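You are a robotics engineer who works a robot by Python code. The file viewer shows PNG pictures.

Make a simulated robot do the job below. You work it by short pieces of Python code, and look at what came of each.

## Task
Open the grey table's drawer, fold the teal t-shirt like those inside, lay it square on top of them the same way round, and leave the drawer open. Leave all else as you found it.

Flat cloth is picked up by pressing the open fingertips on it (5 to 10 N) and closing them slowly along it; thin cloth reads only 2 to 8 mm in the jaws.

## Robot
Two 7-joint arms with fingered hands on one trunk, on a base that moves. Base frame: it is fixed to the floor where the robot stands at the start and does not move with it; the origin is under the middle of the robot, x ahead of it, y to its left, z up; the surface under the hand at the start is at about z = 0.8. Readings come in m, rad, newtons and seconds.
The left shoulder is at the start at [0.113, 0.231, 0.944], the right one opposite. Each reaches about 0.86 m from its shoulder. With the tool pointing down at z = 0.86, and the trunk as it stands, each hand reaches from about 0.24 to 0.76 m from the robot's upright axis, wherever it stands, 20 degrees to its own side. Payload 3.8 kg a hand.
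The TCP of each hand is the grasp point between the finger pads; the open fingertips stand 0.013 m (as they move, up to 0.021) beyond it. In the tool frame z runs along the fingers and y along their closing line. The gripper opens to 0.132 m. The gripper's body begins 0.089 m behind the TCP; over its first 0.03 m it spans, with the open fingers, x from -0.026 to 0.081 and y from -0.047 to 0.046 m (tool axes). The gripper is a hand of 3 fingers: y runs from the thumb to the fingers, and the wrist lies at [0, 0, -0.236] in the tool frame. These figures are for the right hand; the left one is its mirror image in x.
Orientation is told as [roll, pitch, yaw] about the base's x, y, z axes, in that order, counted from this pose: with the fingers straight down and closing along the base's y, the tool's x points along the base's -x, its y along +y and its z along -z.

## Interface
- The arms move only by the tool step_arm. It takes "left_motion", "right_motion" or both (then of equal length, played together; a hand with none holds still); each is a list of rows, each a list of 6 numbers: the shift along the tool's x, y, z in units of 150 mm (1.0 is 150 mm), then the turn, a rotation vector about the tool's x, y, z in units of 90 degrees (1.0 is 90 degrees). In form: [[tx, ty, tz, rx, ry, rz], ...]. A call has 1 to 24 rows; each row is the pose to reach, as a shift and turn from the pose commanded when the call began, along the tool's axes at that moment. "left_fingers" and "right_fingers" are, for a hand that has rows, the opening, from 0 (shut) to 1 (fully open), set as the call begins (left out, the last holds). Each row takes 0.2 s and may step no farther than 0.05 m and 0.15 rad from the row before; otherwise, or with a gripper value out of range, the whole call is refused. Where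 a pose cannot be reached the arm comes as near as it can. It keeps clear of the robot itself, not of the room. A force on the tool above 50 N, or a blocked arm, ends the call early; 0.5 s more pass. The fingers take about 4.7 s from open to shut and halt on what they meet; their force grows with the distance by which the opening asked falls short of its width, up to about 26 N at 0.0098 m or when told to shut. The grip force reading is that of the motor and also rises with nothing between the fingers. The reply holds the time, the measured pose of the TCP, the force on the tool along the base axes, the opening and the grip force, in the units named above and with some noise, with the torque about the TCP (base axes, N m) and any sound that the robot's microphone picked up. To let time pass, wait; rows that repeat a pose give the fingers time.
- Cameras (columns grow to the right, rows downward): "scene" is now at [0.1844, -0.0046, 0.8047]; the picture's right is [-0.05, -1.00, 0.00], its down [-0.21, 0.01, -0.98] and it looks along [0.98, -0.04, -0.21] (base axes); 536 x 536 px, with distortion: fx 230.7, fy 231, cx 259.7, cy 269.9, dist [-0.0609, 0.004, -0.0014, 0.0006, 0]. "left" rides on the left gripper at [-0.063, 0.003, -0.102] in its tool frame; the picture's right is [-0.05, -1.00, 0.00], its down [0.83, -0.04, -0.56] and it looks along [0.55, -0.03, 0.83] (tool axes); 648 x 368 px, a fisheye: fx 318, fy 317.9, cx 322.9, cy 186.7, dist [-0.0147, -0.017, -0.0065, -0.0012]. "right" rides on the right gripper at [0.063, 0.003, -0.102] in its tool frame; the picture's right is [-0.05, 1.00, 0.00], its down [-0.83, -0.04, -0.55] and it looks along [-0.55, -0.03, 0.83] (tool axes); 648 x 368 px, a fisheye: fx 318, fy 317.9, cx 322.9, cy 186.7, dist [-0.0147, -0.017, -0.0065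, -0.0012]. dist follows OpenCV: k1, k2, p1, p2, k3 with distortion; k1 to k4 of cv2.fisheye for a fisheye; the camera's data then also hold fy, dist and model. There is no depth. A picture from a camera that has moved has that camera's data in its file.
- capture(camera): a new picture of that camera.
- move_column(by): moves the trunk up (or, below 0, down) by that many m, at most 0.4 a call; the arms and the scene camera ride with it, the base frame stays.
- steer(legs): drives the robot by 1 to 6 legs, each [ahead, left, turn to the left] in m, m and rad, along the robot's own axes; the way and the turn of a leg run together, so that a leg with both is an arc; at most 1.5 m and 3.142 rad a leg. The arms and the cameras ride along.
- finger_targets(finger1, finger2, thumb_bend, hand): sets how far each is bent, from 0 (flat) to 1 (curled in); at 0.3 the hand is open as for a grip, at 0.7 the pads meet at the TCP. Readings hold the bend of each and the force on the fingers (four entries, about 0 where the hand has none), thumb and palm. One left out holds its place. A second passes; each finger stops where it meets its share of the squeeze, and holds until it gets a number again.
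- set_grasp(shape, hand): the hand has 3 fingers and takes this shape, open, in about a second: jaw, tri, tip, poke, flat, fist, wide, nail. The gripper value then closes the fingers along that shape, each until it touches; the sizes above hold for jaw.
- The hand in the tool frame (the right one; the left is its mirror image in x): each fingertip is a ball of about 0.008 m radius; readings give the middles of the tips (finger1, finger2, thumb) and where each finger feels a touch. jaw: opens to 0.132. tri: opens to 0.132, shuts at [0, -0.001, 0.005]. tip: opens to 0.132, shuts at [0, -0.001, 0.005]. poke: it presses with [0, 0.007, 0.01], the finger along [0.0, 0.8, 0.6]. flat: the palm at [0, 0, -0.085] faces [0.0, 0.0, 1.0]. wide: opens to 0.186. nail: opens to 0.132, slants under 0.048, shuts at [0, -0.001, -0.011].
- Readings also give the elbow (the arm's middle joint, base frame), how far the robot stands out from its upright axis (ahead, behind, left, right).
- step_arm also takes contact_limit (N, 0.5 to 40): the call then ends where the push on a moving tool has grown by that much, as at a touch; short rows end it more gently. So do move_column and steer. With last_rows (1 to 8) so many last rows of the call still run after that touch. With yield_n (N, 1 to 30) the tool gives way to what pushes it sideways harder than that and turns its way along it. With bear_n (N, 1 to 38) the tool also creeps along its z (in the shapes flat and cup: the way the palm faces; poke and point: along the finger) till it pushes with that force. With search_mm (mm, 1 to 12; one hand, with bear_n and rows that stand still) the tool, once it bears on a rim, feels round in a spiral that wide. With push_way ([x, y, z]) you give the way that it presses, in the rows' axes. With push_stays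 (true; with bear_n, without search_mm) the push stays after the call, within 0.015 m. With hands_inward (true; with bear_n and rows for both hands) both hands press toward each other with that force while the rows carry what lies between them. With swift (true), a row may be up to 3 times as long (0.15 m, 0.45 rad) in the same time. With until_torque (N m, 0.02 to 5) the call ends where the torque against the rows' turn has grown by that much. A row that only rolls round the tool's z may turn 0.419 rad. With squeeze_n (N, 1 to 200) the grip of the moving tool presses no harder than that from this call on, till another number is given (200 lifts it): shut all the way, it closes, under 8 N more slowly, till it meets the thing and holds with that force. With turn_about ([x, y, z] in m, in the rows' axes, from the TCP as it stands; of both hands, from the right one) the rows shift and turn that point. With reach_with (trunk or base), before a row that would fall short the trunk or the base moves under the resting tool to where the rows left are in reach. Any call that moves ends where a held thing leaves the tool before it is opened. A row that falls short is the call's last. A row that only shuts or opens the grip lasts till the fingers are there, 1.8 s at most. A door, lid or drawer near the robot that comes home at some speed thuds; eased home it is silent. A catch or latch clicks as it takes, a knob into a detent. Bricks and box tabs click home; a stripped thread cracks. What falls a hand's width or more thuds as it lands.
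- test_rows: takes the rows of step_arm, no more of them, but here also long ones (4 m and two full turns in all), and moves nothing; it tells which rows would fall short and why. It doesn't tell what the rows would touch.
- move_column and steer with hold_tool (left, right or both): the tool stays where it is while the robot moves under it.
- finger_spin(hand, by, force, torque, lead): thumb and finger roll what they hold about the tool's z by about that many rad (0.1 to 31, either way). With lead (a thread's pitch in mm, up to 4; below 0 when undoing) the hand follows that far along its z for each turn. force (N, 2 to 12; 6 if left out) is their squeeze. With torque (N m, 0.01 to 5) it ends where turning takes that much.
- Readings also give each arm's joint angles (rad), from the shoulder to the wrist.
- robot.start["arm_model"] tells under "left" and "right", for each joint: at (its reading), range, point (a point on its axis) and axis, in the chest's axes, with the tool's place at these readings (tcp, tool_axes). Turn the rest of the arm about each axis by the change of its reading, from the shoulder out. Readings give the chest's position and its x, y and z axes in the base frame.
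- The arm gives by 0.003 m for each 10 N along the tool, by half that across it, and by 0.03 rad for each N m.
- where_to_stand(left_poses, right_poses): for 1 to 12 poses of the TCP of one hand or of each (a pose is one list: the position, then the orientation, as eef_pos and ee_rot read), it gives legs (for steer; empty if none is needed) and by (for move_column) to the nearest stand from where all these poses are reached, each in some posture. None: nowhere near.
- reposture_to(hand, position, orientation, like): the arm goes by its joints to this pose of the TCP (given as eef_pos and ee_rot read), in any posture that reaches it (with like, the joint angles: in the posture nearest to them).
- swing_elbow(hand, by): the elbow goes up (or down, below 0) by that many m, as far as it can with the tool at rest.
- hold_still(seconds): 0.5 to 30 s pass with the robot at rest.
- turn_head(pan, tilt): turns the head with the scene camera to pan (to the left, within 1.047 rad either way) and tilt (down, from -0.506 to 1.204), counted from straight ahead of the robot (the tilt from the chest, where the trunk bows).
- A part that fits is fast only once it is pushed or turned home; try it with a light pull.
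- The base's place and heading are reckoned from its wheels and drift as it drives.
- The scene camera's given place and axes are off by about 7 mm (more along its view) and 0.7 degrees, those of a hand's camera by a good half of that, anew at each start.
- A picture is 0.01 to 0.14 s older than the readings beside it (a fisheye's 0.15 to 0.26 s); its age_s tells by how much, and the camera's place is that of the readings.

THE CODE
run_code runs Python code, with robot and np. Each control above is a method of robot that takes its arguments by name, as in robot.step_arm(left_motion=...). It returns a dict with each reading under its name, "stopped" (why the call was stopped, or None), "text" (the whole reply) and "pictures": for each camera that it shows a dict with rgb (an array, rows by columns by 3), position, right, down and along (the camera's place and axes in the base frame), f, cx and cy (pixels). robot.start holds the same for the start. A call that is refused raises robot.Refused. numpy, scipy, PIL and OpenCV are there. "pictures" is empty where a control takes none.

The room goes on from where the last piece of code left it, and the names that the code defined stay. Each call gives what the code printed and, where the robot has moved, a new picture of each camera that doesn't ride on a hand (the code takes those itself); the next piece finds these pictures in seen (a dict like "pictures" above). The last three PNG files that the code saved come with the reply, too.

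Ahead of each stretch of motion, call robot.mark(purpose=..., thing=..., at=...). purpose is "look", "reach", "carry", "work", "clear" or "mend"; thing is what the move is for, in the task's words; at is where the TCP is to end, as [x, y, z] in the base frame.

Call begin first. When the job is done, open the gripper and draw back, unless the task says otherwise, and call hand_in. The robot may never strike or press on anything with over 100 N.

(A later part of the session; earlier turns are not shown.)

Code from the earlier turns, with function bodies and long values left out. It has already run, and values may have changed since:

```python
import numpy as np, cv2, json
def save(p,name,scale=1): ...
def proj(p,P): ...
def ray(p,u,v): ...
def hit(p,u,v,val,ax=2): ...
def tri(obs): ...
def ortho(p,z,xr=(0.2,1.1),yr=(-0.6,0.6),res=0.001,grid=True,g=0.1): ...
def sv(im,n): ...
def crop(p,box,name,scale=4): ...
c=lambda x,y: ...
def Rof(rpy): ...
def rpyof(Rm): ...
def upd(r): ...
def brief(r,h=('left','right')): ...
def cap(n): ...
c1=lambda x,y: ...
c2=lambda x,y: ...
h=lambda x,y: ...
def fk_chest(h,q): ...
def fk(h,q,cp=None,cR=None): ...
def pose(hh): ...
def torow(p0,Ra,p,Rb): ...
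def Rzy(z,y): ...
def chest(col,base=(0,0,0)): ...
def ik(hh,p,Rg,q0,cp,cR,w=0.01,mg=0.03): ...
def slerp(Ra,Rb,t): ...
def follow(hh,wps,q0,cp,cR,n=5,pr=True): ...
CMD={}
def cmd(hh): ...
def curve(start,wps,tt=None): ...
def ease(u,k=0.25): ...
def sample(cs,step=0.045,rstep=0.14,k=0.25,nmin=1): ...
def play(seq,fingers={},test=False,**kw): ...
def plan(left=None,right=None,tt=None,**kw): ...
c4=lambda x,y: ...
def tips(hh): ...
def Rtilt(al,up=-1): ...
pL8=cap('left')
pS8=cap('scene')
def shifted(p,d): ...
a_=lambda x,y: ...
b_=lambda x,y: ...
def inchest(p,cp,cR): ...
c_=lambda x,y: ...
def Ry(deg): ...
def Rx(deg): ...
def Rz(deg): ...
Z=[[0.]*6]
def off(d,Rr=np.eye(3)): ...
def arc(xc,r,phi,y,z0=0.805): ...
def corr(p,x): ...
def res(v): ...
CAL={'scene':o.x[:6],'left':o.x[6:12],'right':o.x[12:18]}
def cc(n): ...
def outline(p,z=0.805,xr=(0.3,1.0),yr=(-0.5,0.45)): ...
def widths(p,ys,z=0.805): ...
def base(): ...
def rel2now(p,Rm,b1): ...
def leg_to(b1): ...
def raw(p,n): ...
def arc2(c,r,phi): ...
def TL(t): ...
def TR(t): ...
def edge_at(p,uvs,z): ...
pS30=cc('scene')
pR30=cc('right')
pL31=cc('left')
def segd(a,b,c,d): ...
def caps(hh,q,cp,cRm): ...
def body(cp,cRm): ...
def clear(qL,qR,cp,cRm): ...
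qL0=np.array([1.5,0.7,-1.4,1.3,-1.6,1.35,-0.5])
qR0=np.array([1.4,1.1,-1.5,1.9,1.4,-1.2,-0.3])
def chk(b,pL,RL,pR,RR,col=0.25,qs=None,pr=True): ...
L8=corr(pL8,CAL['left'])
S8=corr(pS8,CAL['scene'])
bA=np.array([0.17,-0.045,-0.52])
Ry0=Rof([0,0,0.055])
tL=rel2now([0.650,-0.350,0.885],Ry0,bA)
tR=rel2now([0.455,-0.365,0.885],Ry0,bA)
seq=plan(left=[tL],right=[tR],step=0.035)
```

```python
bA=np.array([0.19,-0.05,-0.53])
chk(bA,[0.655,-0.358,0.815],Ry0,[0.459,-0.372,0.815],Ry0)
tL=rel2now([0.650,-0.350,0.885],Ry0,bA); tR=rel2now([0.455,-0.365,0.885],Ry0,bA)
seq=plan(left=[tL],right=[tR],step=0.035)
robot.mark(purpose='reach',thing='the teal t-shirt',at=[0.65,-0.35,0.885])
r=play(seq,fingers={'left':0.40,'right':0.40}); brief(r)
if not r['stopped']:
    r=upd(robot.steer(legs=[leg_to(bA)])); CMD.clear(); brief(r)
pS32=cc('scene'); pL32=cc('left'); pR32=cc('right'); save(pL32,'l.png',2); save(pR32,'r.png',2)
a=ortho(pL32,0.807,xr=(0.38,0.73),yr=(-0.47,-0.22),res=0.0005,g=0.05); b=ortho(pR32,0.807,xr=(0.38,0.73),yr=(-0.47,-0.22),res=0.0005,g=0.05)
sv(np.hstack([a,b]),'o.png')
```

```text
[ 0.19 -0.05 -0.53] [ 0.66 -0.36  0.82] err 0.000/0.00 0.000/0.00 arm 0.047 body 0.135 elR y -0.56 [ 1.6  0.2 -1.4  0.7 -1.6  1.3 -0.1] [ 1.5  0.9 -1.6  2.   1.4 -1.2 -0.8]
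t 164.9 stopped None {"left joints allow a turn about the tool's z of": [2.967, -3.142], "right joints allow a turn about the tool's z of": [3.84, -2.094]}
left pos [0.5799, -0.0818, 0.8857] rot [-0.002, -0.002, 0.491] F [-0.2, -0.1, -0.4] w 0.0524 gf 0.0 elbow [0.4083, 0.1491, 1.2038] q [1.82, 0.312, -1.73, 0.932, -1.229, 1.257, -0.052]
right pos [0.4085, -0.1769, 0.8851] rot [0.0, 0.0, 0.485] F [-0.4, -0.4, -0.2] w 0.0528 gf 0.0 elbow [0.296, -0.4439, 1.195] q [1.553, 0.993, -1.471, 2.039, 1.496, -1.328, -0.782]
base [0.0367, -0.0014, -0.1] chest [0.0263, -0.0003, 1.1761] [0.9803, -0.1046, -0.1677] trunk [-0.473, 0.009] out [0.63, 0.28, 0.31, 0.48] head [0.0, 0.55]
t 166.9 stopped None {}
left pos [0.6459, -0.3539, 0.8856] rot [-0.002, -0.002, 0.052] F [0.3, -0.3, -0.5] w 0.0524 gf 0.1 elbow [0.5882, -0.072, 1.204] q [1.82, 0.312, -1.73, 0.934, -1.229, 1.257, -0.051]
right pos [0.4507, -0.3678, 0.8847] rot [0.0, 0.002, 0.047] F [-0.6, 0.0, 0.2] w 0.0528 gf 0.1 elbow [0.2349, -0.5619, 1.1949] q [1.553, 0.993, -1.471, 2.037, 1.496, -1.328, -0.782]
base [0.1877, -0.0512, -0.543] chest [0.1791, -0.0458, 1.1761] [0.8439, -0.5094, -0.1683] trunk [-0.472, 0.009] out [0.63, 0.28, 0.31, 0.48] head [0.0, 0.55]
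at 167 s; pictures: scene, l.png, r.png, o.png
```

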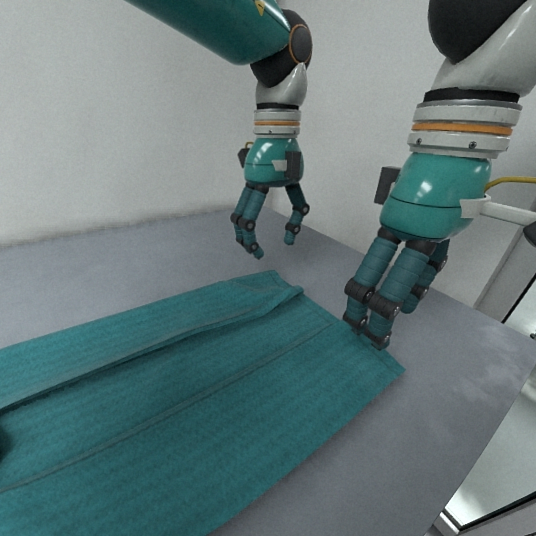

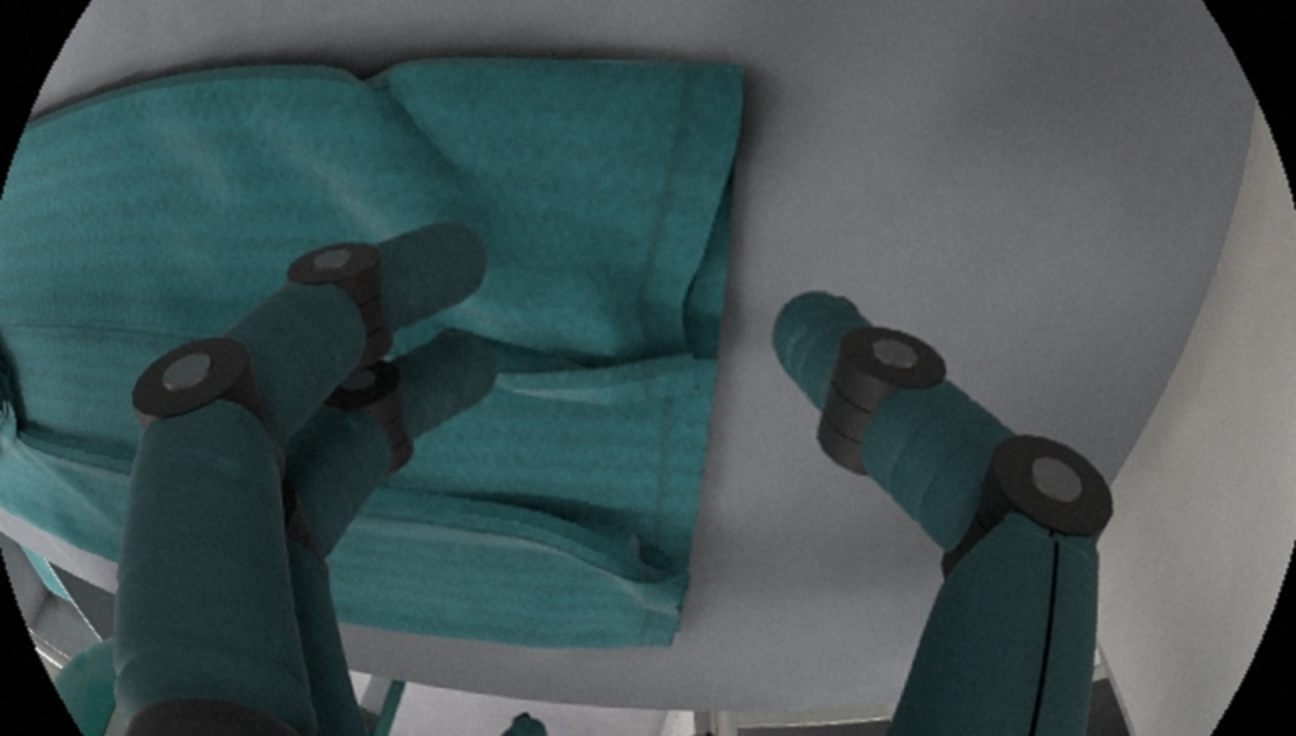

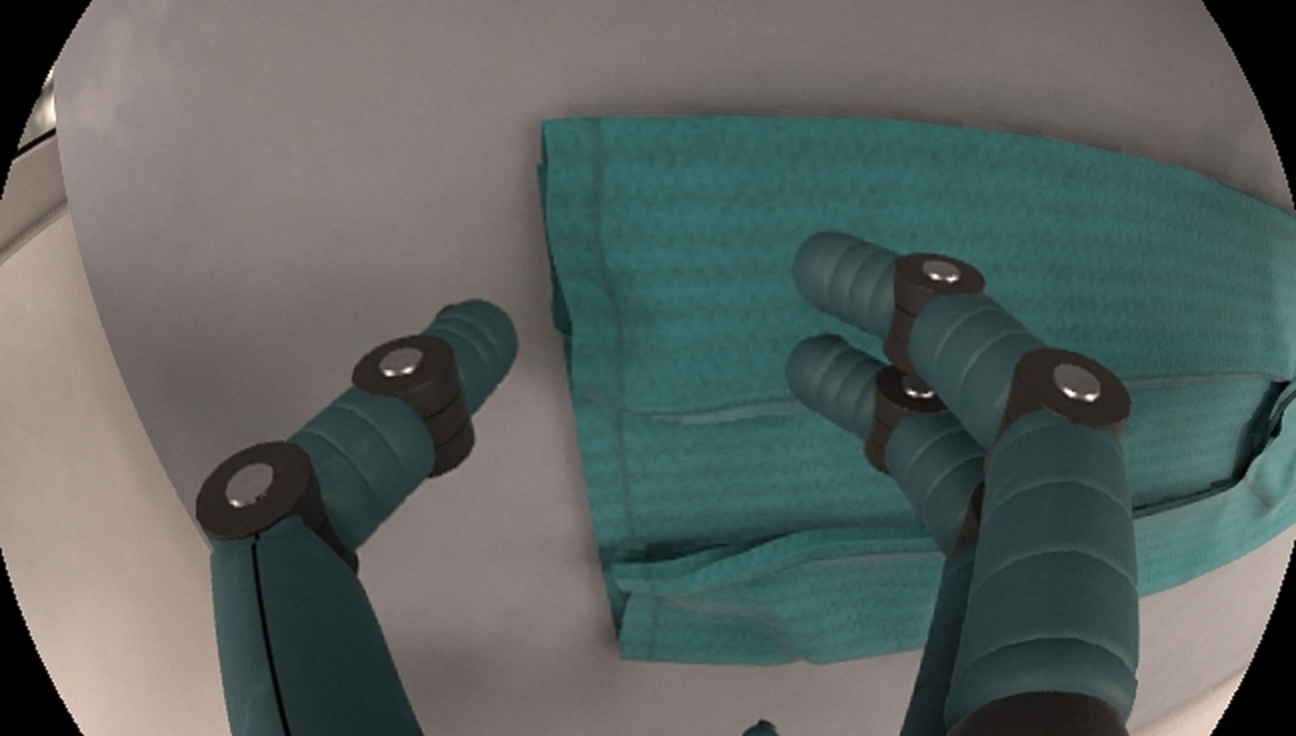

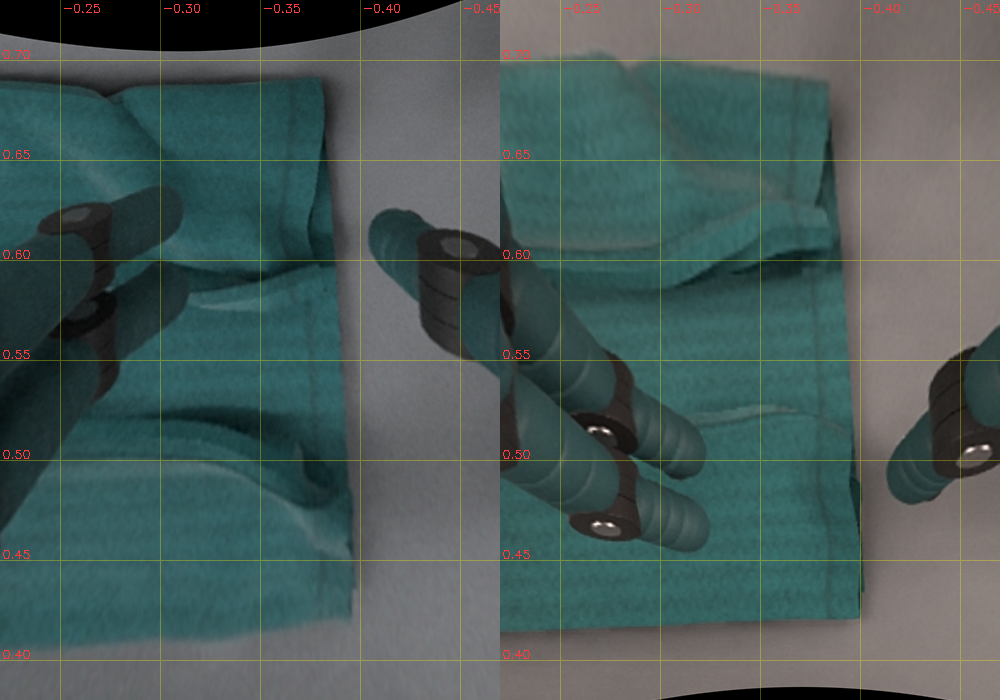

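```python
gL=np.array([0.654,-0.3585,0.829]); gR=np.array([0.457,-0.375,0.830])
robot.mark(purpose='reach',thing='the teal t-shirt',at=[0.654,-0.3585,0.816])
seq=plan(left=[(gL+[0,0,0.02],Ry0),(gL,Ry0)],right=[(gR+[0,0,0.02],Ry0),(gR,Ry0)],step=0.015)
r=play(seq)
r=play({hh:[cmd(hh)]*7 for hh in('left','right')},bear_n=7); brief(r)
a=cc('left'); b=cc('right'); sv(np.vstack([a['rgb'],b['rgb']]),'pre.png')
ok=min(r['left_wrist_force'][2],r['right_wrist_force'][2])>3.5 and not r['stopped']
print(ok)
if ok:
    robot.mark(purpose='work',thing='the teal t-shirt',at=[0.654,-0.35,0.86])
    r=upd(robot.step_arm(left_motion=Z*8,right_motion=Z*8,left_fingers=0.0,right_fingers=0.0,bear_n=7)); CMD.clear(); print(r['time_s'],r['left_grip_width'],r['right_grip_width'],r['left_finger_force'],r['right_finger_force'])
    pl=cmd('left')[0]; pr=cmd('right')[0]
    r=play(plan(left=[(pl+[0,0.002,0.02],Ry0),(pl+[0,0.008,0.05],Ry0)],right=[(pr+[0,0.002,0.02],Ry0),(pr+[0,0.008,0.05],Ry0)],step=0.012)); brief(r)
    pS33=cc('scene'); pL33=cc('left'); pR33=cc('right'); save(pL33,'l.png',2); save(pR33,'r.png',2)
```

```text
t 170.5 stopped None {'left_mean force': [-0.08, -0.28, 3.04], 'right_mean force': [-0.83, -0.32, 2.81], "left joints allow a turn about the tool's z of": [2.793, -3.142], "right joints allow a turn about the tool's z of": [4.189, -2.094]}
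left pos [0.6535, -0.3582, 0.8156] rot [0.003, -0.002, 0.054] F [-0.1, -0.5, 8.1] w 0.052 gf 0.1 elbow [0.568, -0.091, 1.1502] q [1.691, 0.182, -1.752, 0.705, -1.26, 1.21, -0.157]
right pos [0.4569, -0.3739, 0.8169] rot [0.007, -0.002, 0.058] F [-0.6, -1.0, 6.3] w 0.0528 gf 0.0 elbow [0.2421, -0.557, 1.1541] q [1.436, 0.922, -1.527, 1.929, 1.372, -1.241, -0.829]
base [0.188, -0.0513, -0.543] chest [0.1781, -0.0453, 1.1762] [0.844, -0.5098, -0.1664] trunk [-0.472, 0.009] out [0.64, 0.28, 0.31, 0.47] head [0.0, 0.55]
True
174.7 0.0016 0.0024 25.7 26.3
t 176.9 stopped None {"left joints allow a turn about the tool's z of": [2.793, -3.142], "right joints allow a turn about the tool's z of": [3.84, -2.094]}
left pos [0.6541, -0.351, 0.8617] rot [0.003, 0.005, 0.052] F [-0.2, -0.3, -0.6] w 0.0012 gf 26.1 elbow [0.5859, -0.0741, 1.1861] q [1.772, 0.288, -1.73, 0.871, -1.246, 1.244, -0.093]
right pos [0.457, -0.3671, 0.8647] rot [0.0, 0.0, 0.056] F [-0.9, 0.0, 0.0] w 0.0024 gf 26.1 elbow [0.241, -0.559, 1.1788] q [1.51, 0.955, -1.473, 1.995, 1.452, -1.318, -0.799]
base [0.188, -0.0513, -0.543] chest [0.1791, -0.0458, 1.1759] [0.8438, -0.5097, -0.1678] trunk [-0.472, 0.009] out [0.63, 0.28, 0.31, 0.48] head [0.0, 0.55]
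at 177 s; pictures: scene, pre.png, l.png, r.png
```

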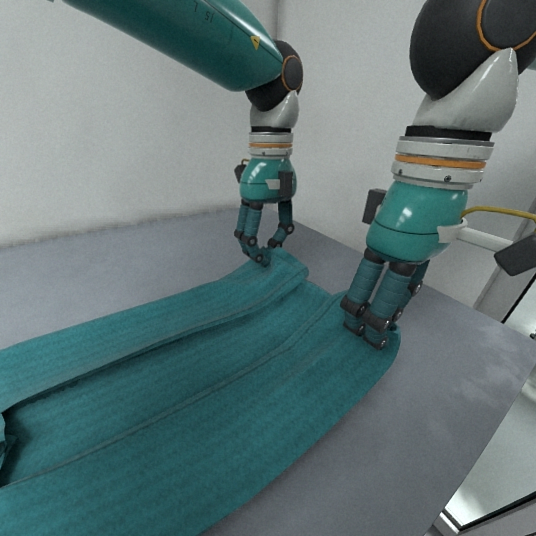

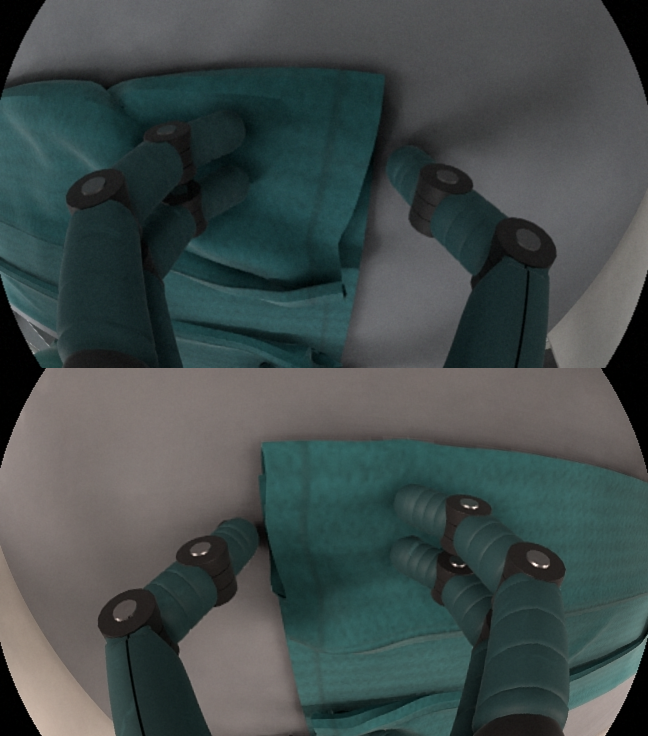

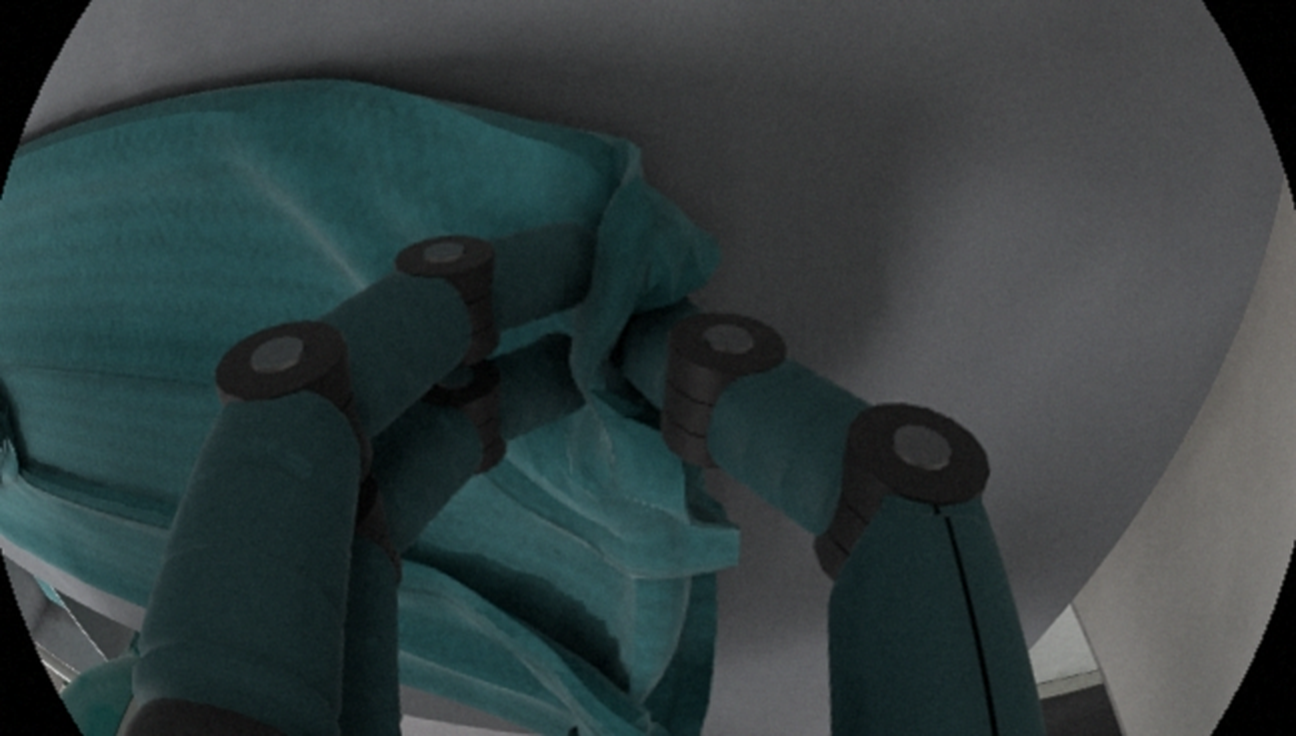

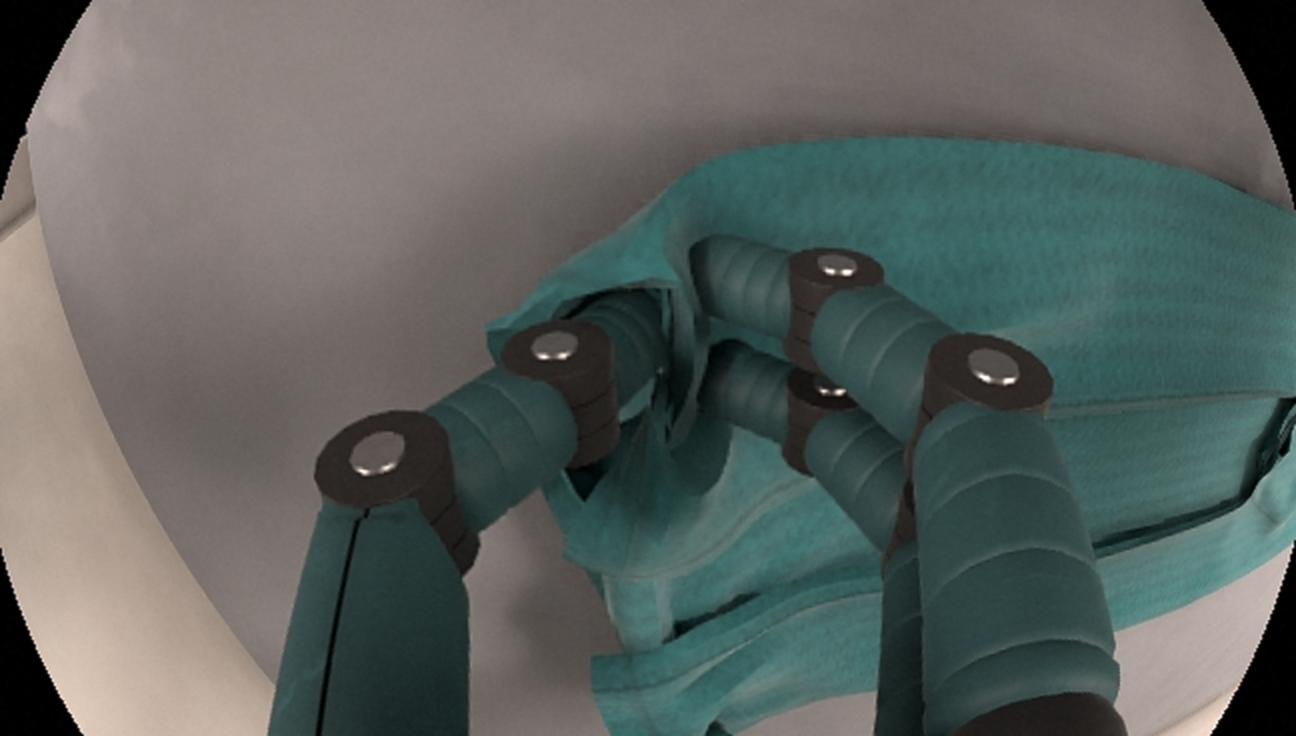

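```python
def pair(c,ang,half=0.102,tilt=0.0,yaw0=0.055):
    d=np.array([np.cos(ang),np.sin(ang),0]); Rr=Rz(np.degrees(ang))@Rx(tilt)@Rof([0,0,0]); c=np.array(c,float)
    return (c+half*d,Rr),(c-half*d,Rr)
print(Rx(-20)@Rof([0,0,0])[:,2])
b0=base(); bB=np.array([0.095,0.06,-0.08])
l1,r1=pair([0.560,-0.325,0.93],0.06); l2,r2=pair([0.572,-0.262,0.995],-0.06)
qs=chk(b0,*l2,*r2)
A_=Rz(np.degrees(bB[2]-b0[2])); mv=lambda t:(np.r_[bB[:2],0]+A_@(t[0]-np.r_[b0[:2],0]),A_@t[1])
l3,r3=mv(l2),mv(r2); print(np.round(l3[0],3),np.round(r3[0],3))
for c,ang,t in[([0.545,0.10,0.97],0.15,-8),([0.541,0.17,0.90],0.06,-15),([0.54,0.205,0.845],0.05,-18),([0.54,0.26,0.83],0.05,0)]:
    a,b=pair(c,ang,tilt=t); qs=chk(bB,*a,*b,qs=qs)
seq=plan(left=[l1,l2],right=[r1,r2],step=0.022); play(seq,test=True); print(leg_to(bB))
```

```text
[ 0.         -0.34202014 -0.93969262]
[ 0.19 -0.05 -0.54] [ 0.67 -0.27  1.  ] err 0.000/0.00 0.000/0.00 arm 0.054 body 0.053 elR y -0.51 [ 1.8  0.7 -1.3  1.3 -1.4  1.6 -0.1] [ 1.8  0.8 -1.3  2.   1.7 -1.5 -0.4]
[0.627 0.083 0.995] [0.439 0.003 0.995]
[ 0.1   0.06 -0.08] [0.65 0.12 0.97] err 0.000/0.00 0.000/0.00 arm 0.054 body 0.036 elR y -0.18 [ 1.6  0.8 -1.3  1.4 -1.5  1.4 -0.4] [ 1.9  0.4 -1.4  1.8  1.7 -1.5 -0.1]
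[ 0.1   0.06 -0.08] [0.64 0.18 0.9 ] err 0.000/0.00 0.000/0.00 arm 0.054 body 0.078 elR y -0.06 [ 1.4  1.  -1.3  1.5 -1.5  1.2 -0.6] [ 1.9  0.  -1.5  1.4  1.7 -1.6 -0. ]
[ 0.1   0.06 -0.08] [0.64 0.21 0.84] err 0.000/0.00 0.000/0.00 arm 0.044 body 0.040 elR y -0.01 [ 1.3  1.  -1.3  1.4 -1.4  1.1 -0.8] [ 1.8 -0.2 -1.6  1.   1.7 -1.6 -0.1]
[ 0.1   0.06 -0.08] [0.64 0.27 0.83] err 0.000/0.00 0.000/0.00 arm 0.049 body 0.045 elR y -0.03 [ 1.4  1.  -1.4  1.4 -1.6  1.3 -0.7] [ 1.8 -0.1 -1.6  1.1  1.6 -1.3 -0.1]
11 rows; ['every row is in reach']
[-0.12373862750834007, 0.07813645612463513, 0.463]
at 177 s; pictures: scene
```

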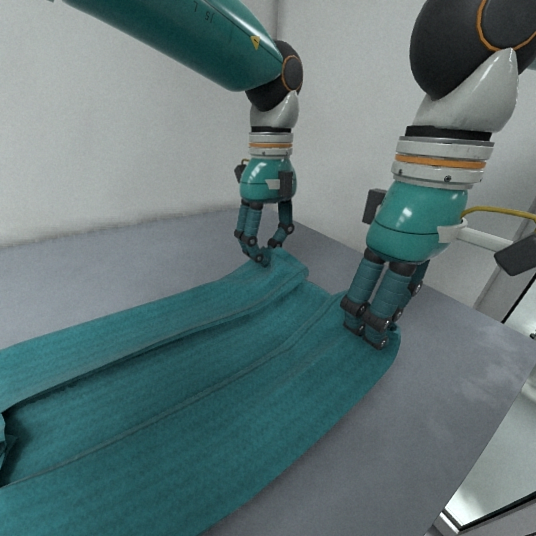

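```python
bB=np.array([0.105,0.06,-0.11])
robot.mark(purpose='work',thing='the teal t-shirt',at=[0.64,0.06,0.995])
r=play(seq); brief(r)
if not r['stopped']:
    r=upd(robot.steer(legs=[leg_to(bB)],contact_limit=20)); CMD.clear(); brief(r)
pS34=cc('scene'); pL34=cc('left'); pR34=cc('right'); save(pL34,'l.png',2); save(pR34,'r.png',2); save(pS34,'s.png',2)
```

```text
t 179.6 stopped None {"left joints allow a turn about the tool's z of": [2.793, -3.491], "right joints allow a turn about the tool's z of": [3.491, -2.618]}
left pos [0.6736, -0.2679, 0.9914] rot [0.0, 0.005, -0.052] F [-0.4, -0.2, -0.7] w 0.0012 gf 25.9 elbow [0.6302, 0.0229, 1.2791] q [1.944, 0.688, -1.663, 1.326, -1.206, 1.361, -0.112]
right pos [0.4704, -0.2568, 0.9914] rot [-0.004, 0.002, -0.065] F [-0.4, -0.1, -0.3] w 0.0024 gf 26.0 elbow [0.309, -0.5062, 1.246] q [1.787, 0.763, -1.325, 2.026, 1.719, -1.499, -0.412]
base [0.188, -0.0513, -0.543] chest [0.179, -0.0458, 1.176] [0.8439, -0.5098, -0.1671] trunk [-0.472, 0.009] out [0.61, 0.28, 0.37, 0.38] head [0.0, 0.55]
t 183.8 stopped None {}
left pos [0.6336, 0.0739, 0.9911] rot [0.0, 0.005, 0.398] F [0.0, -0.4, -0.7] w 0.0008 gf 25.8 elbow [0.467, 0.3171, 1.2789] q [1.944, 0.686, -1.663, 1.326, -1.206, 1.361, -0.113]
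right pos [0.446, -0.0043, 0.9912] rot [-0.003, 0.002, 0.386] F [-0.2, -0.5, -0.3] w 0.0024 gf 25.6 elbow [0.4091, -0.2992, 1.246] q [1.787, 0.763, -1.325, 2.026, 1.719, -1.499, -0.412]
base [0.1007, 0.0543, -0.093] chest [0.0918, 0.0582, 1.1762] [0.9818, -0.0904, -0.1671] trunk [-0.472, 0.009] out [0.61, 0.28, 0.37, 0.38] head [0.0, 0.55]
at 184 s; pictures: scene, l.png, r.png, s.png
```

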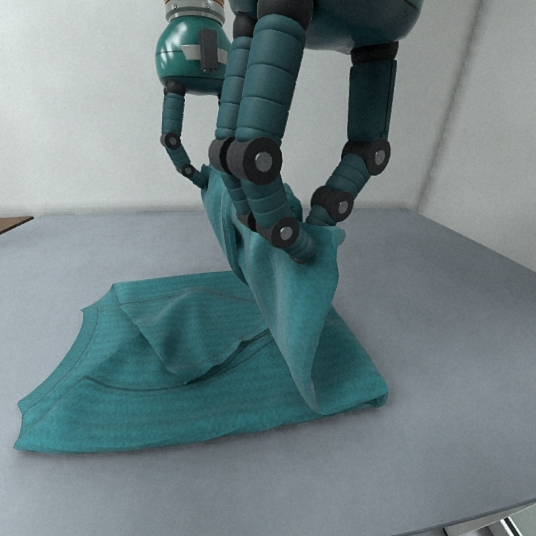

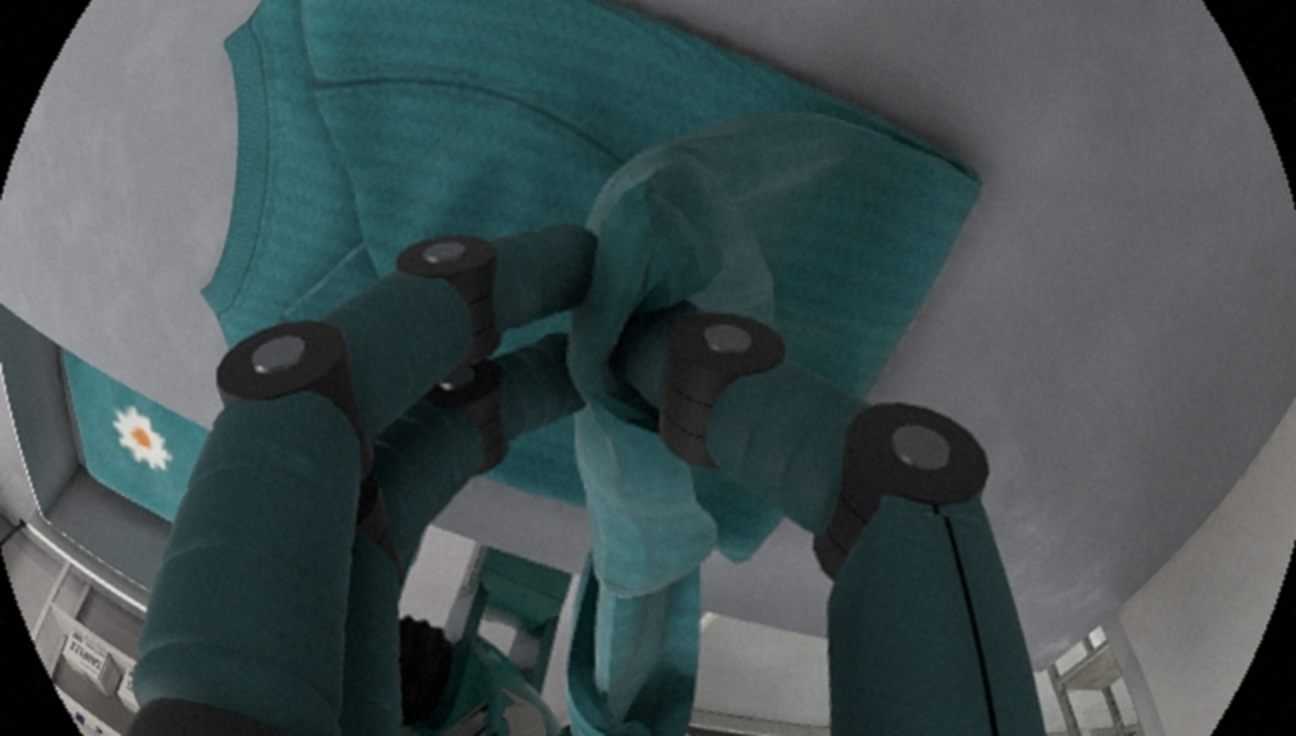

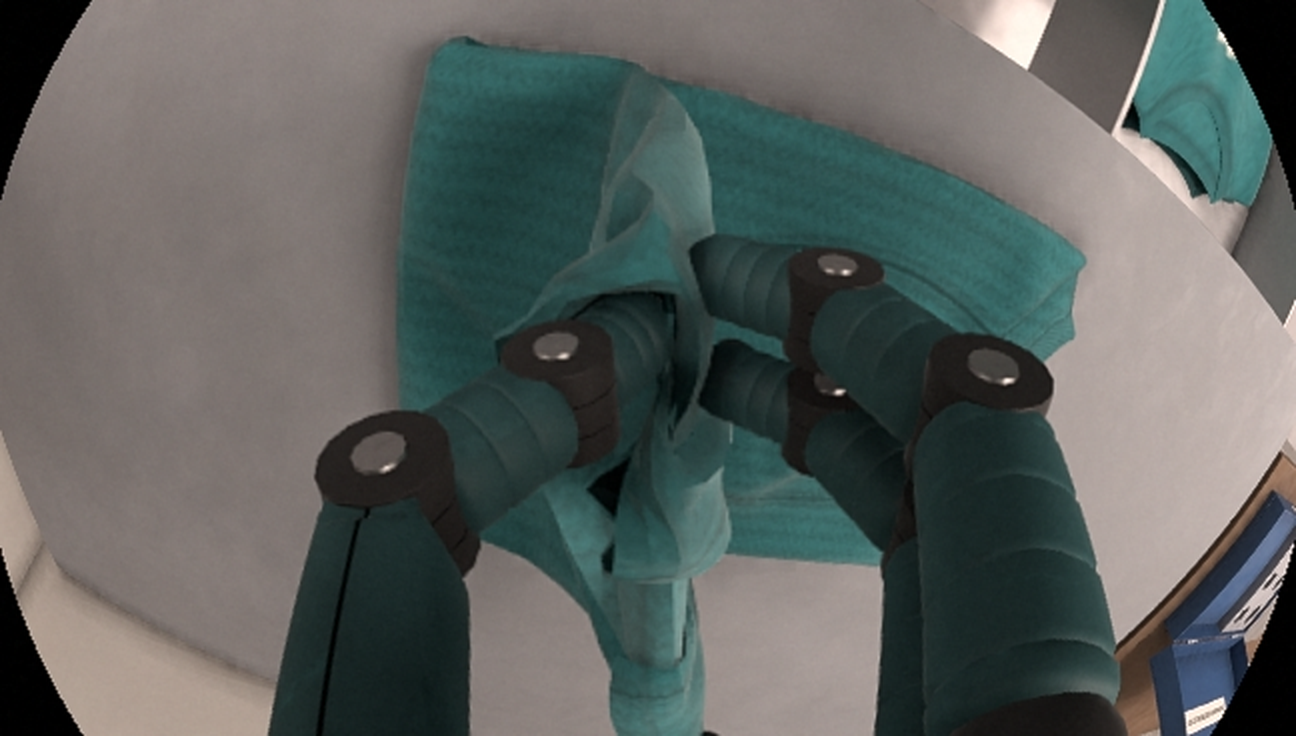

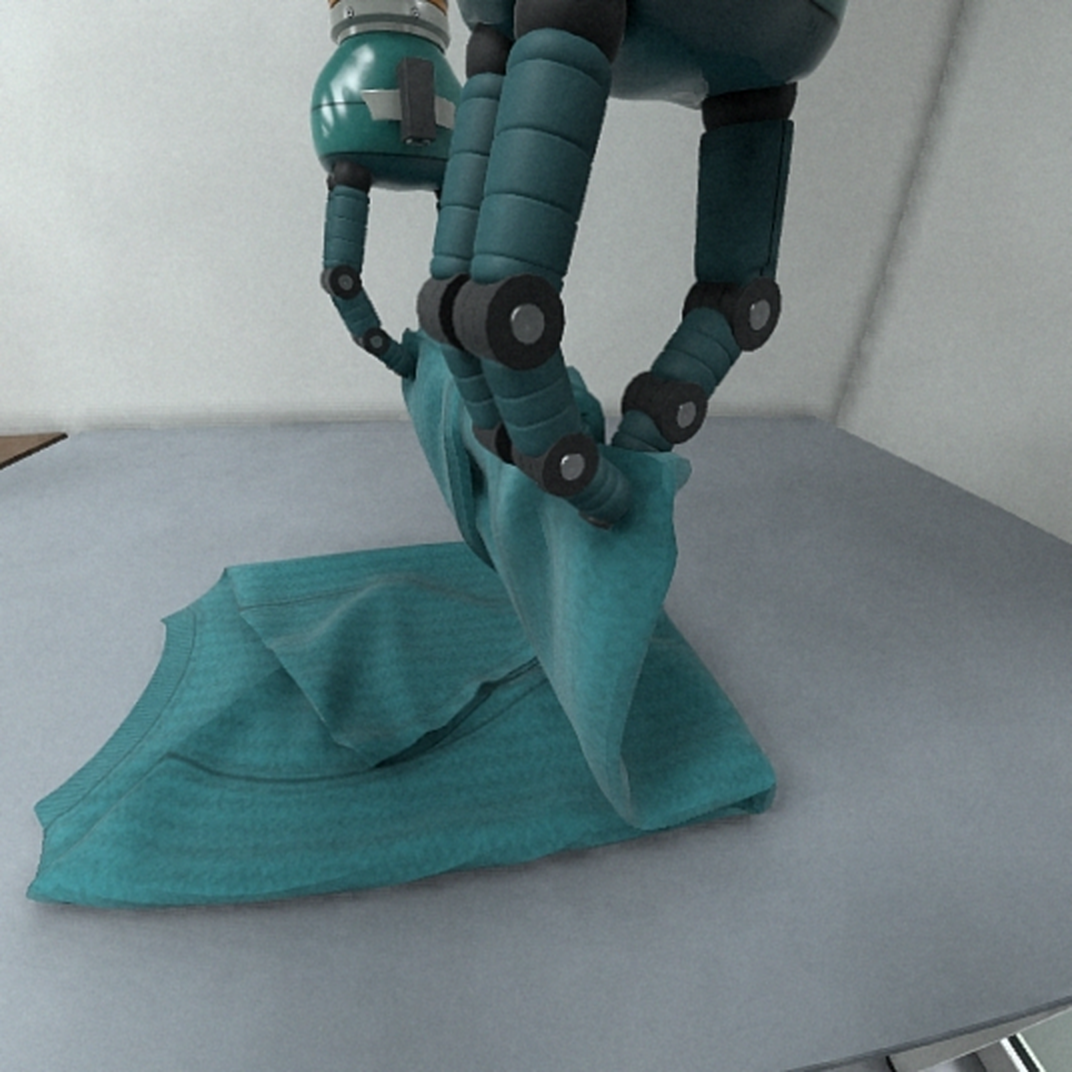

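```python
for n,p,uv,z in[('colF L',pL34,(224,43),0.805),('colN L',pL34,(201,292),0.805),('foldF L',pL34,(982,183),0.81),('foldN L',pL34,(742,562),0.81),('foldN R',pR34,(435,50),0.812),('foldM R',pR34,(398,320),0.812),('shN R',pR34,(1086,260),0.805),('colN R',pR34,(1074,336),0.805),
  ('shN S',pS34,(27,897),0.804),('colN S',pS34,(34,807),0.805),('colF S',pS34,(161,621),0.805),('shF S',pS34,(225,570),0.808),('foldN S',pS34,(775,800),0.81)]:
    print(n,np.round(hit(p,*h(*uv),z),3))
a=ortho(pL34,0.808,xr=(0.33,0.75),yr=(-0.2,0.35),res=0.001,g=0.05); b=ortho(pR34,0.808,xr=(0.33,0.75),yr=(-0.2,0.35),res=0.001,g=0.05); c=ortho(pS34,0.808,xr=(0.33,0.75),yr=(-0.2,0.35),res=0.001,g=0.05)
sv(np.vstack([np.hstack([a,b]),np.hstack([c,c*0])]),'o.png')
```

```text
colF L [0.604 0.291 0.805]
colN L [0.452 0.28  0.805]
foldF L [ 0.695 -0.086  0.81 ]
foldN L [ 0.405 -0.116  0.81 ]
foldN R [ 0.433 -0.111  0.812]
foldM R [ 0.575 -0.102  0.812]
shN R [0.407 0.25  0.805]
colN R [0.452 0.276 0.805]
shN S [0.407 0.255 0.804]
colN S [0.451 0.283 0.805]
colF S [0.603 0.293 0.805]
shF S [0.668 0.269 0.808]
foldN S [ 0.425 -0.109  0.81 ]
at 184 s; pictures: o.png
```

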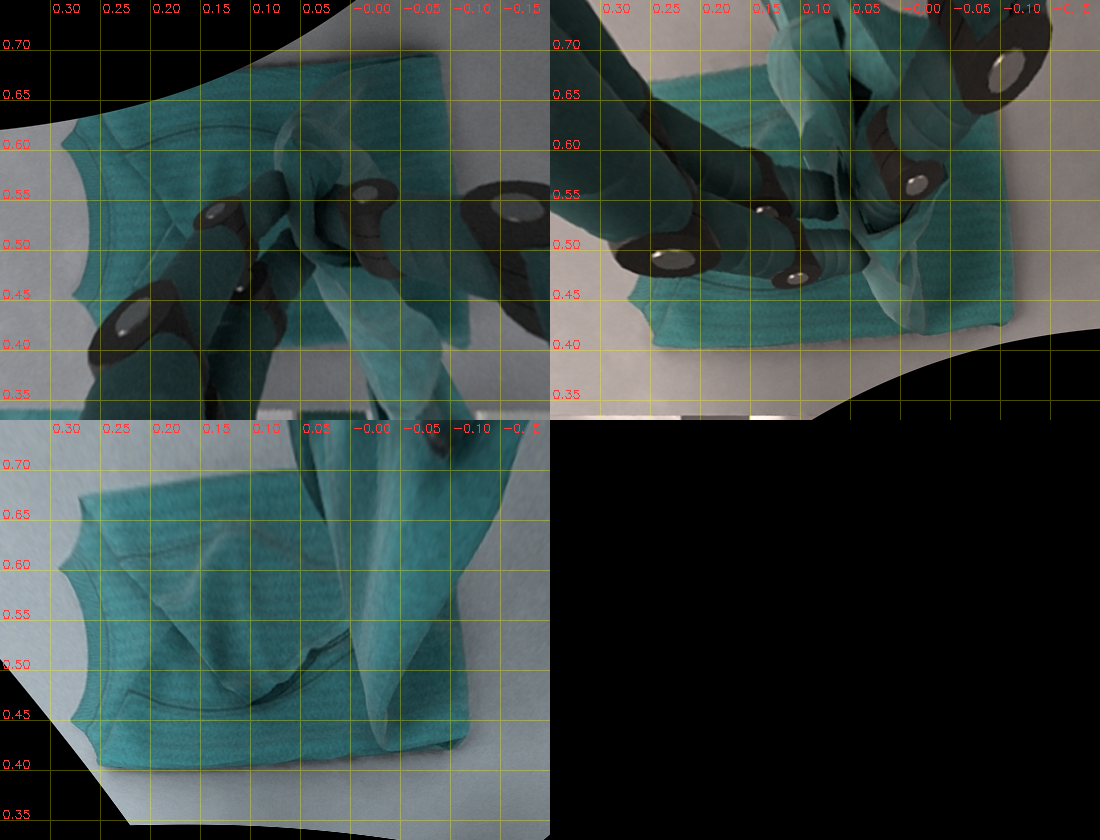

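```python
W=[pair([0.541,0.09,0.985],0.10,tilt=-3),pair([0.540,0.148,0.925],0.075,tilt=-8),pair([0.539,0.194,0.872],0.07,tilt=-12),pair([0.539,0.224,0.842],0.07,tilt=-12)]
seq=plan(left=[w[0] for w in W],right=[w[1] for w in W],tt=[0,0.3,0.6,0.85,1],step=0.02,k=0.18); play(seq,test=True)
```

```text
20 rows; ['every row is in reach']
at 185 s; pictures: scene
```

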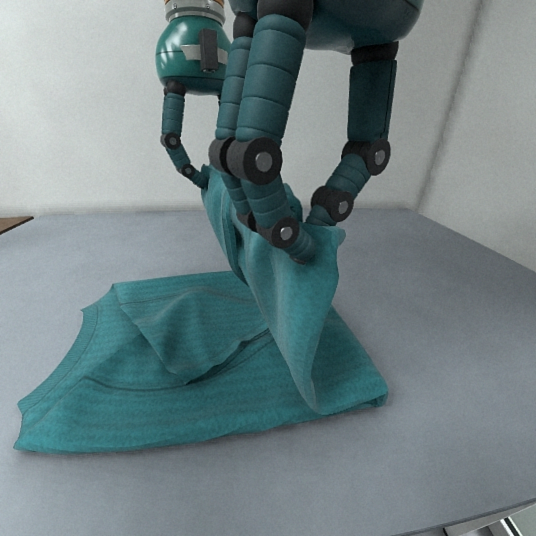

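```python
robot.mark(purpose='work',thing='the teal t-shirt',at=[float(x) for x in W[-1][0][0]])
r=play(seq); brief(r)
pS35=cc('scene'); pL35=cc('left'); pR35=cc('right'); save(pL35,'l.png',2); save(pR35,'r.png',2); save(pS35,'s.png',2)
```

```text
t 189.6 stopped None {"left joints allow a turn about the tool's z of": [2.269, -4.189], "right joints allow a turn about the tool's z of": [3.142, -2.793]}
left pos [0.6406, 0.2315, 0.8424] rot [-0.209, 0.0, 0.072] F [-0.3, -0.9, -0.4] w 0.0008 gf 26.8 elbow [0.4321, 0.46, 1.1948] q [1.543, 1.058, -1.658, 1.496, -1.314, 0.981, -0.75]
right pos [0.4373, 0.2168, 0.8422] rot [-0.206, 0.002, 0.073] F [0.0, -0.5, 0.2] w 0.0024 gf 25.7 elbow [0.3909, -0.019, 1.155] q [1.794, -0.182, -1.557, 1.084, 1.592, -1.492, -0.117]
base [0.1007, 0.0544, -0.093] chest [0.0914, 0.0585, 1.1765] [0.982, -0.0905, -0.1656] trunk [-0.472, 0.009] out [0.61, 0.28, 0.51, 0.32] head [0.0, 0.55]
at 190 s; pictures: scene, l.png, r.png, s.png
```

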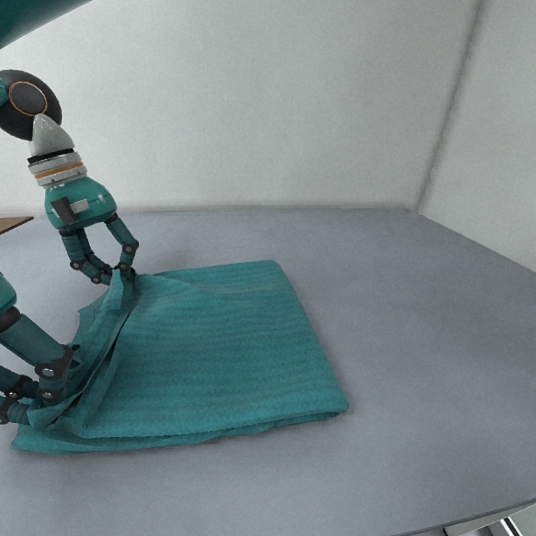

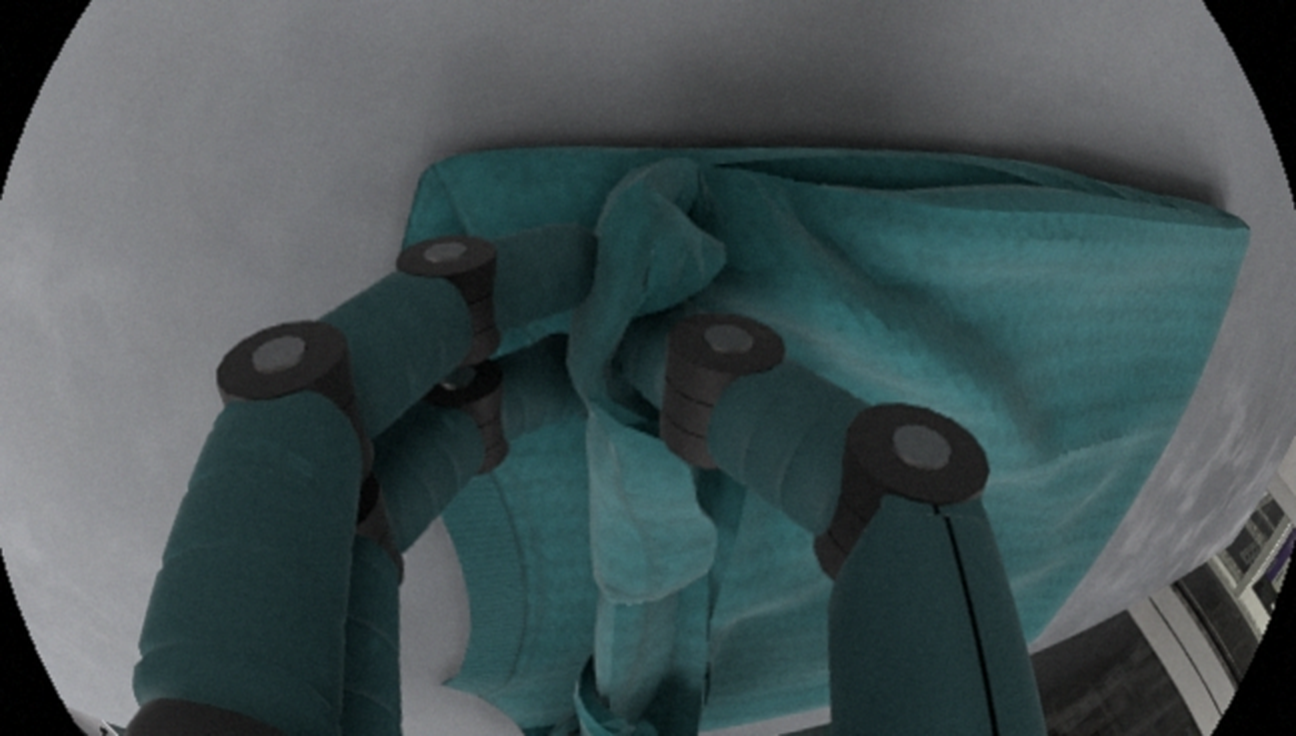

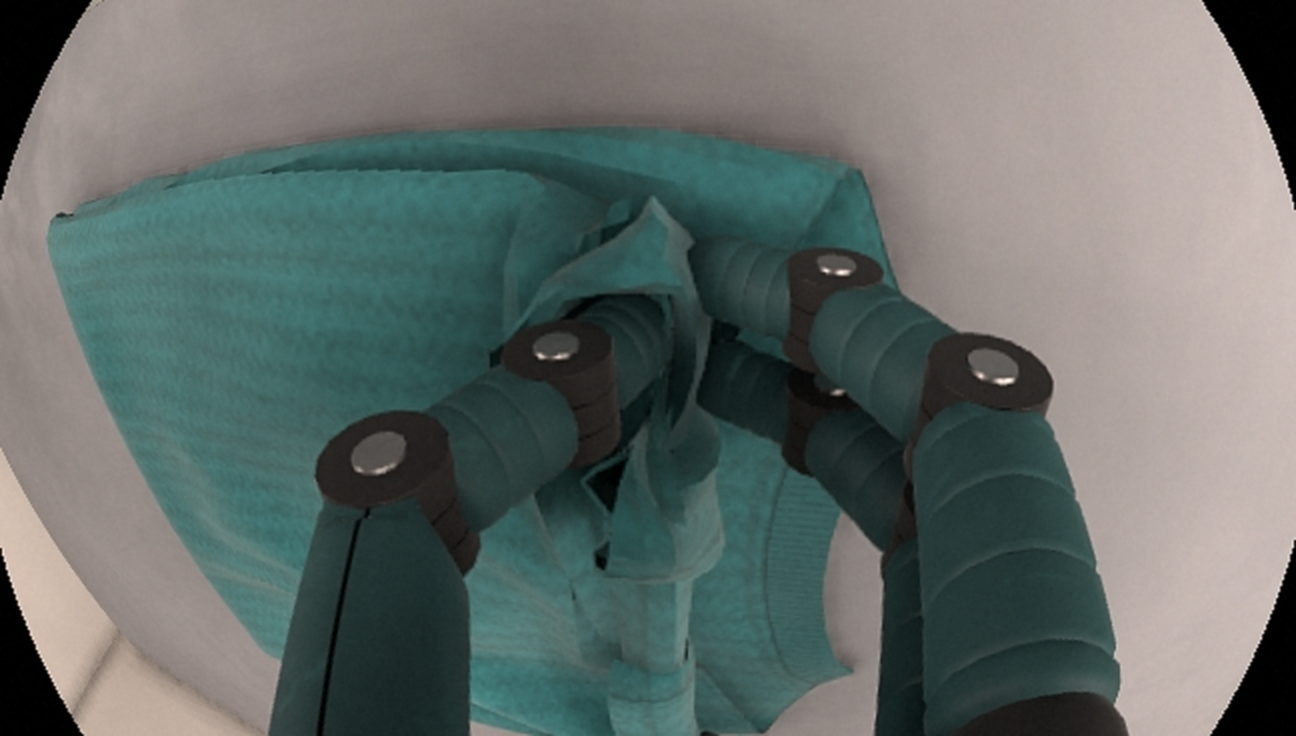

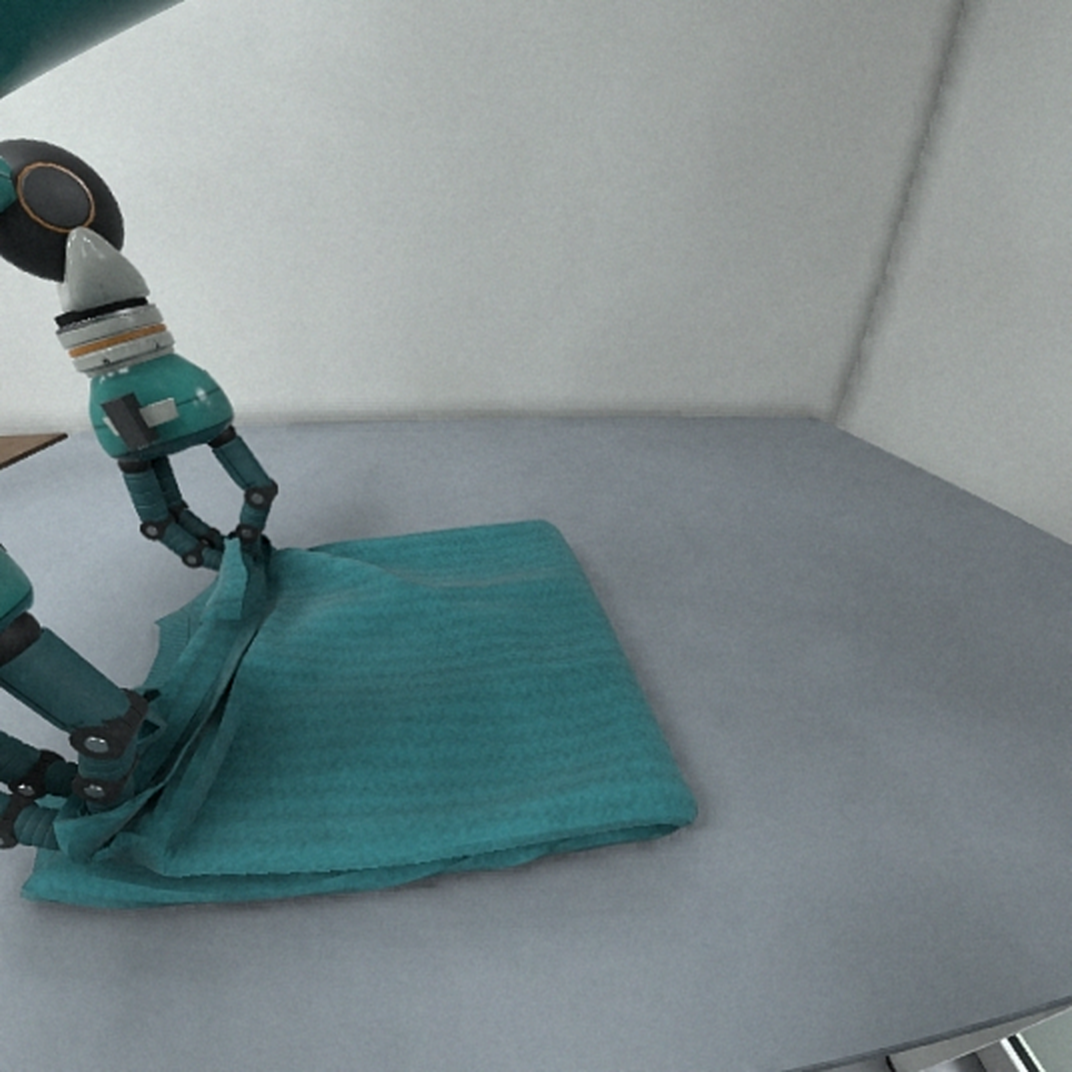

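```python
for n,p,uv,z in[('foldN S',pS35,(696,812),0.812),('foldF S',pS35,(548,522),0.818),('foldF L',pL35,(1250,230),0.812),('foldN R',pR35,(48,235),0.812),('foldF R',pR35,(262,652),0.815),('shN R',pR35,(862,171),0.806),('shF L',pL35,(430,166),0.806),('colN L',pL35,(442,683),0.805),('colF R',pR35,(853,672),0.805),('shN S',pS35,(22,895),0.804),('colF S',pS35,(156,621),0.805)]:
    print(n,np.round(hit(p,*h(*uv),z),3))
c=ortho(pS35,0.815,xr=(0.33,0.75),yr=(-0.2,0.35),res=0.0006,g=0.05); sv(c,'o.png')
crop(pS35,(0,250,180,460),'c.png',5)
```

```text
foldN S [ 0.423 -0.065  0.812]
foldF S [ 0.715 -0.032  0.818]
foldF L [ 0.693 -0.071  0.812]
foldN R [ 0.432 -0.088  0.812]
foldF R [ 0.749 -0.066  0.815]
shN R [0.407 0.254 0.806]
shF L [0.664 0.269 0.806]
colN L [0.455 0.283 0.805]
colF R [0.601 0.297 0.805]
shN S [0.407 0.258 0.804]
colF S [0.604 0.298 0.805]
at 190 s; pictures: o.png, c.png
```

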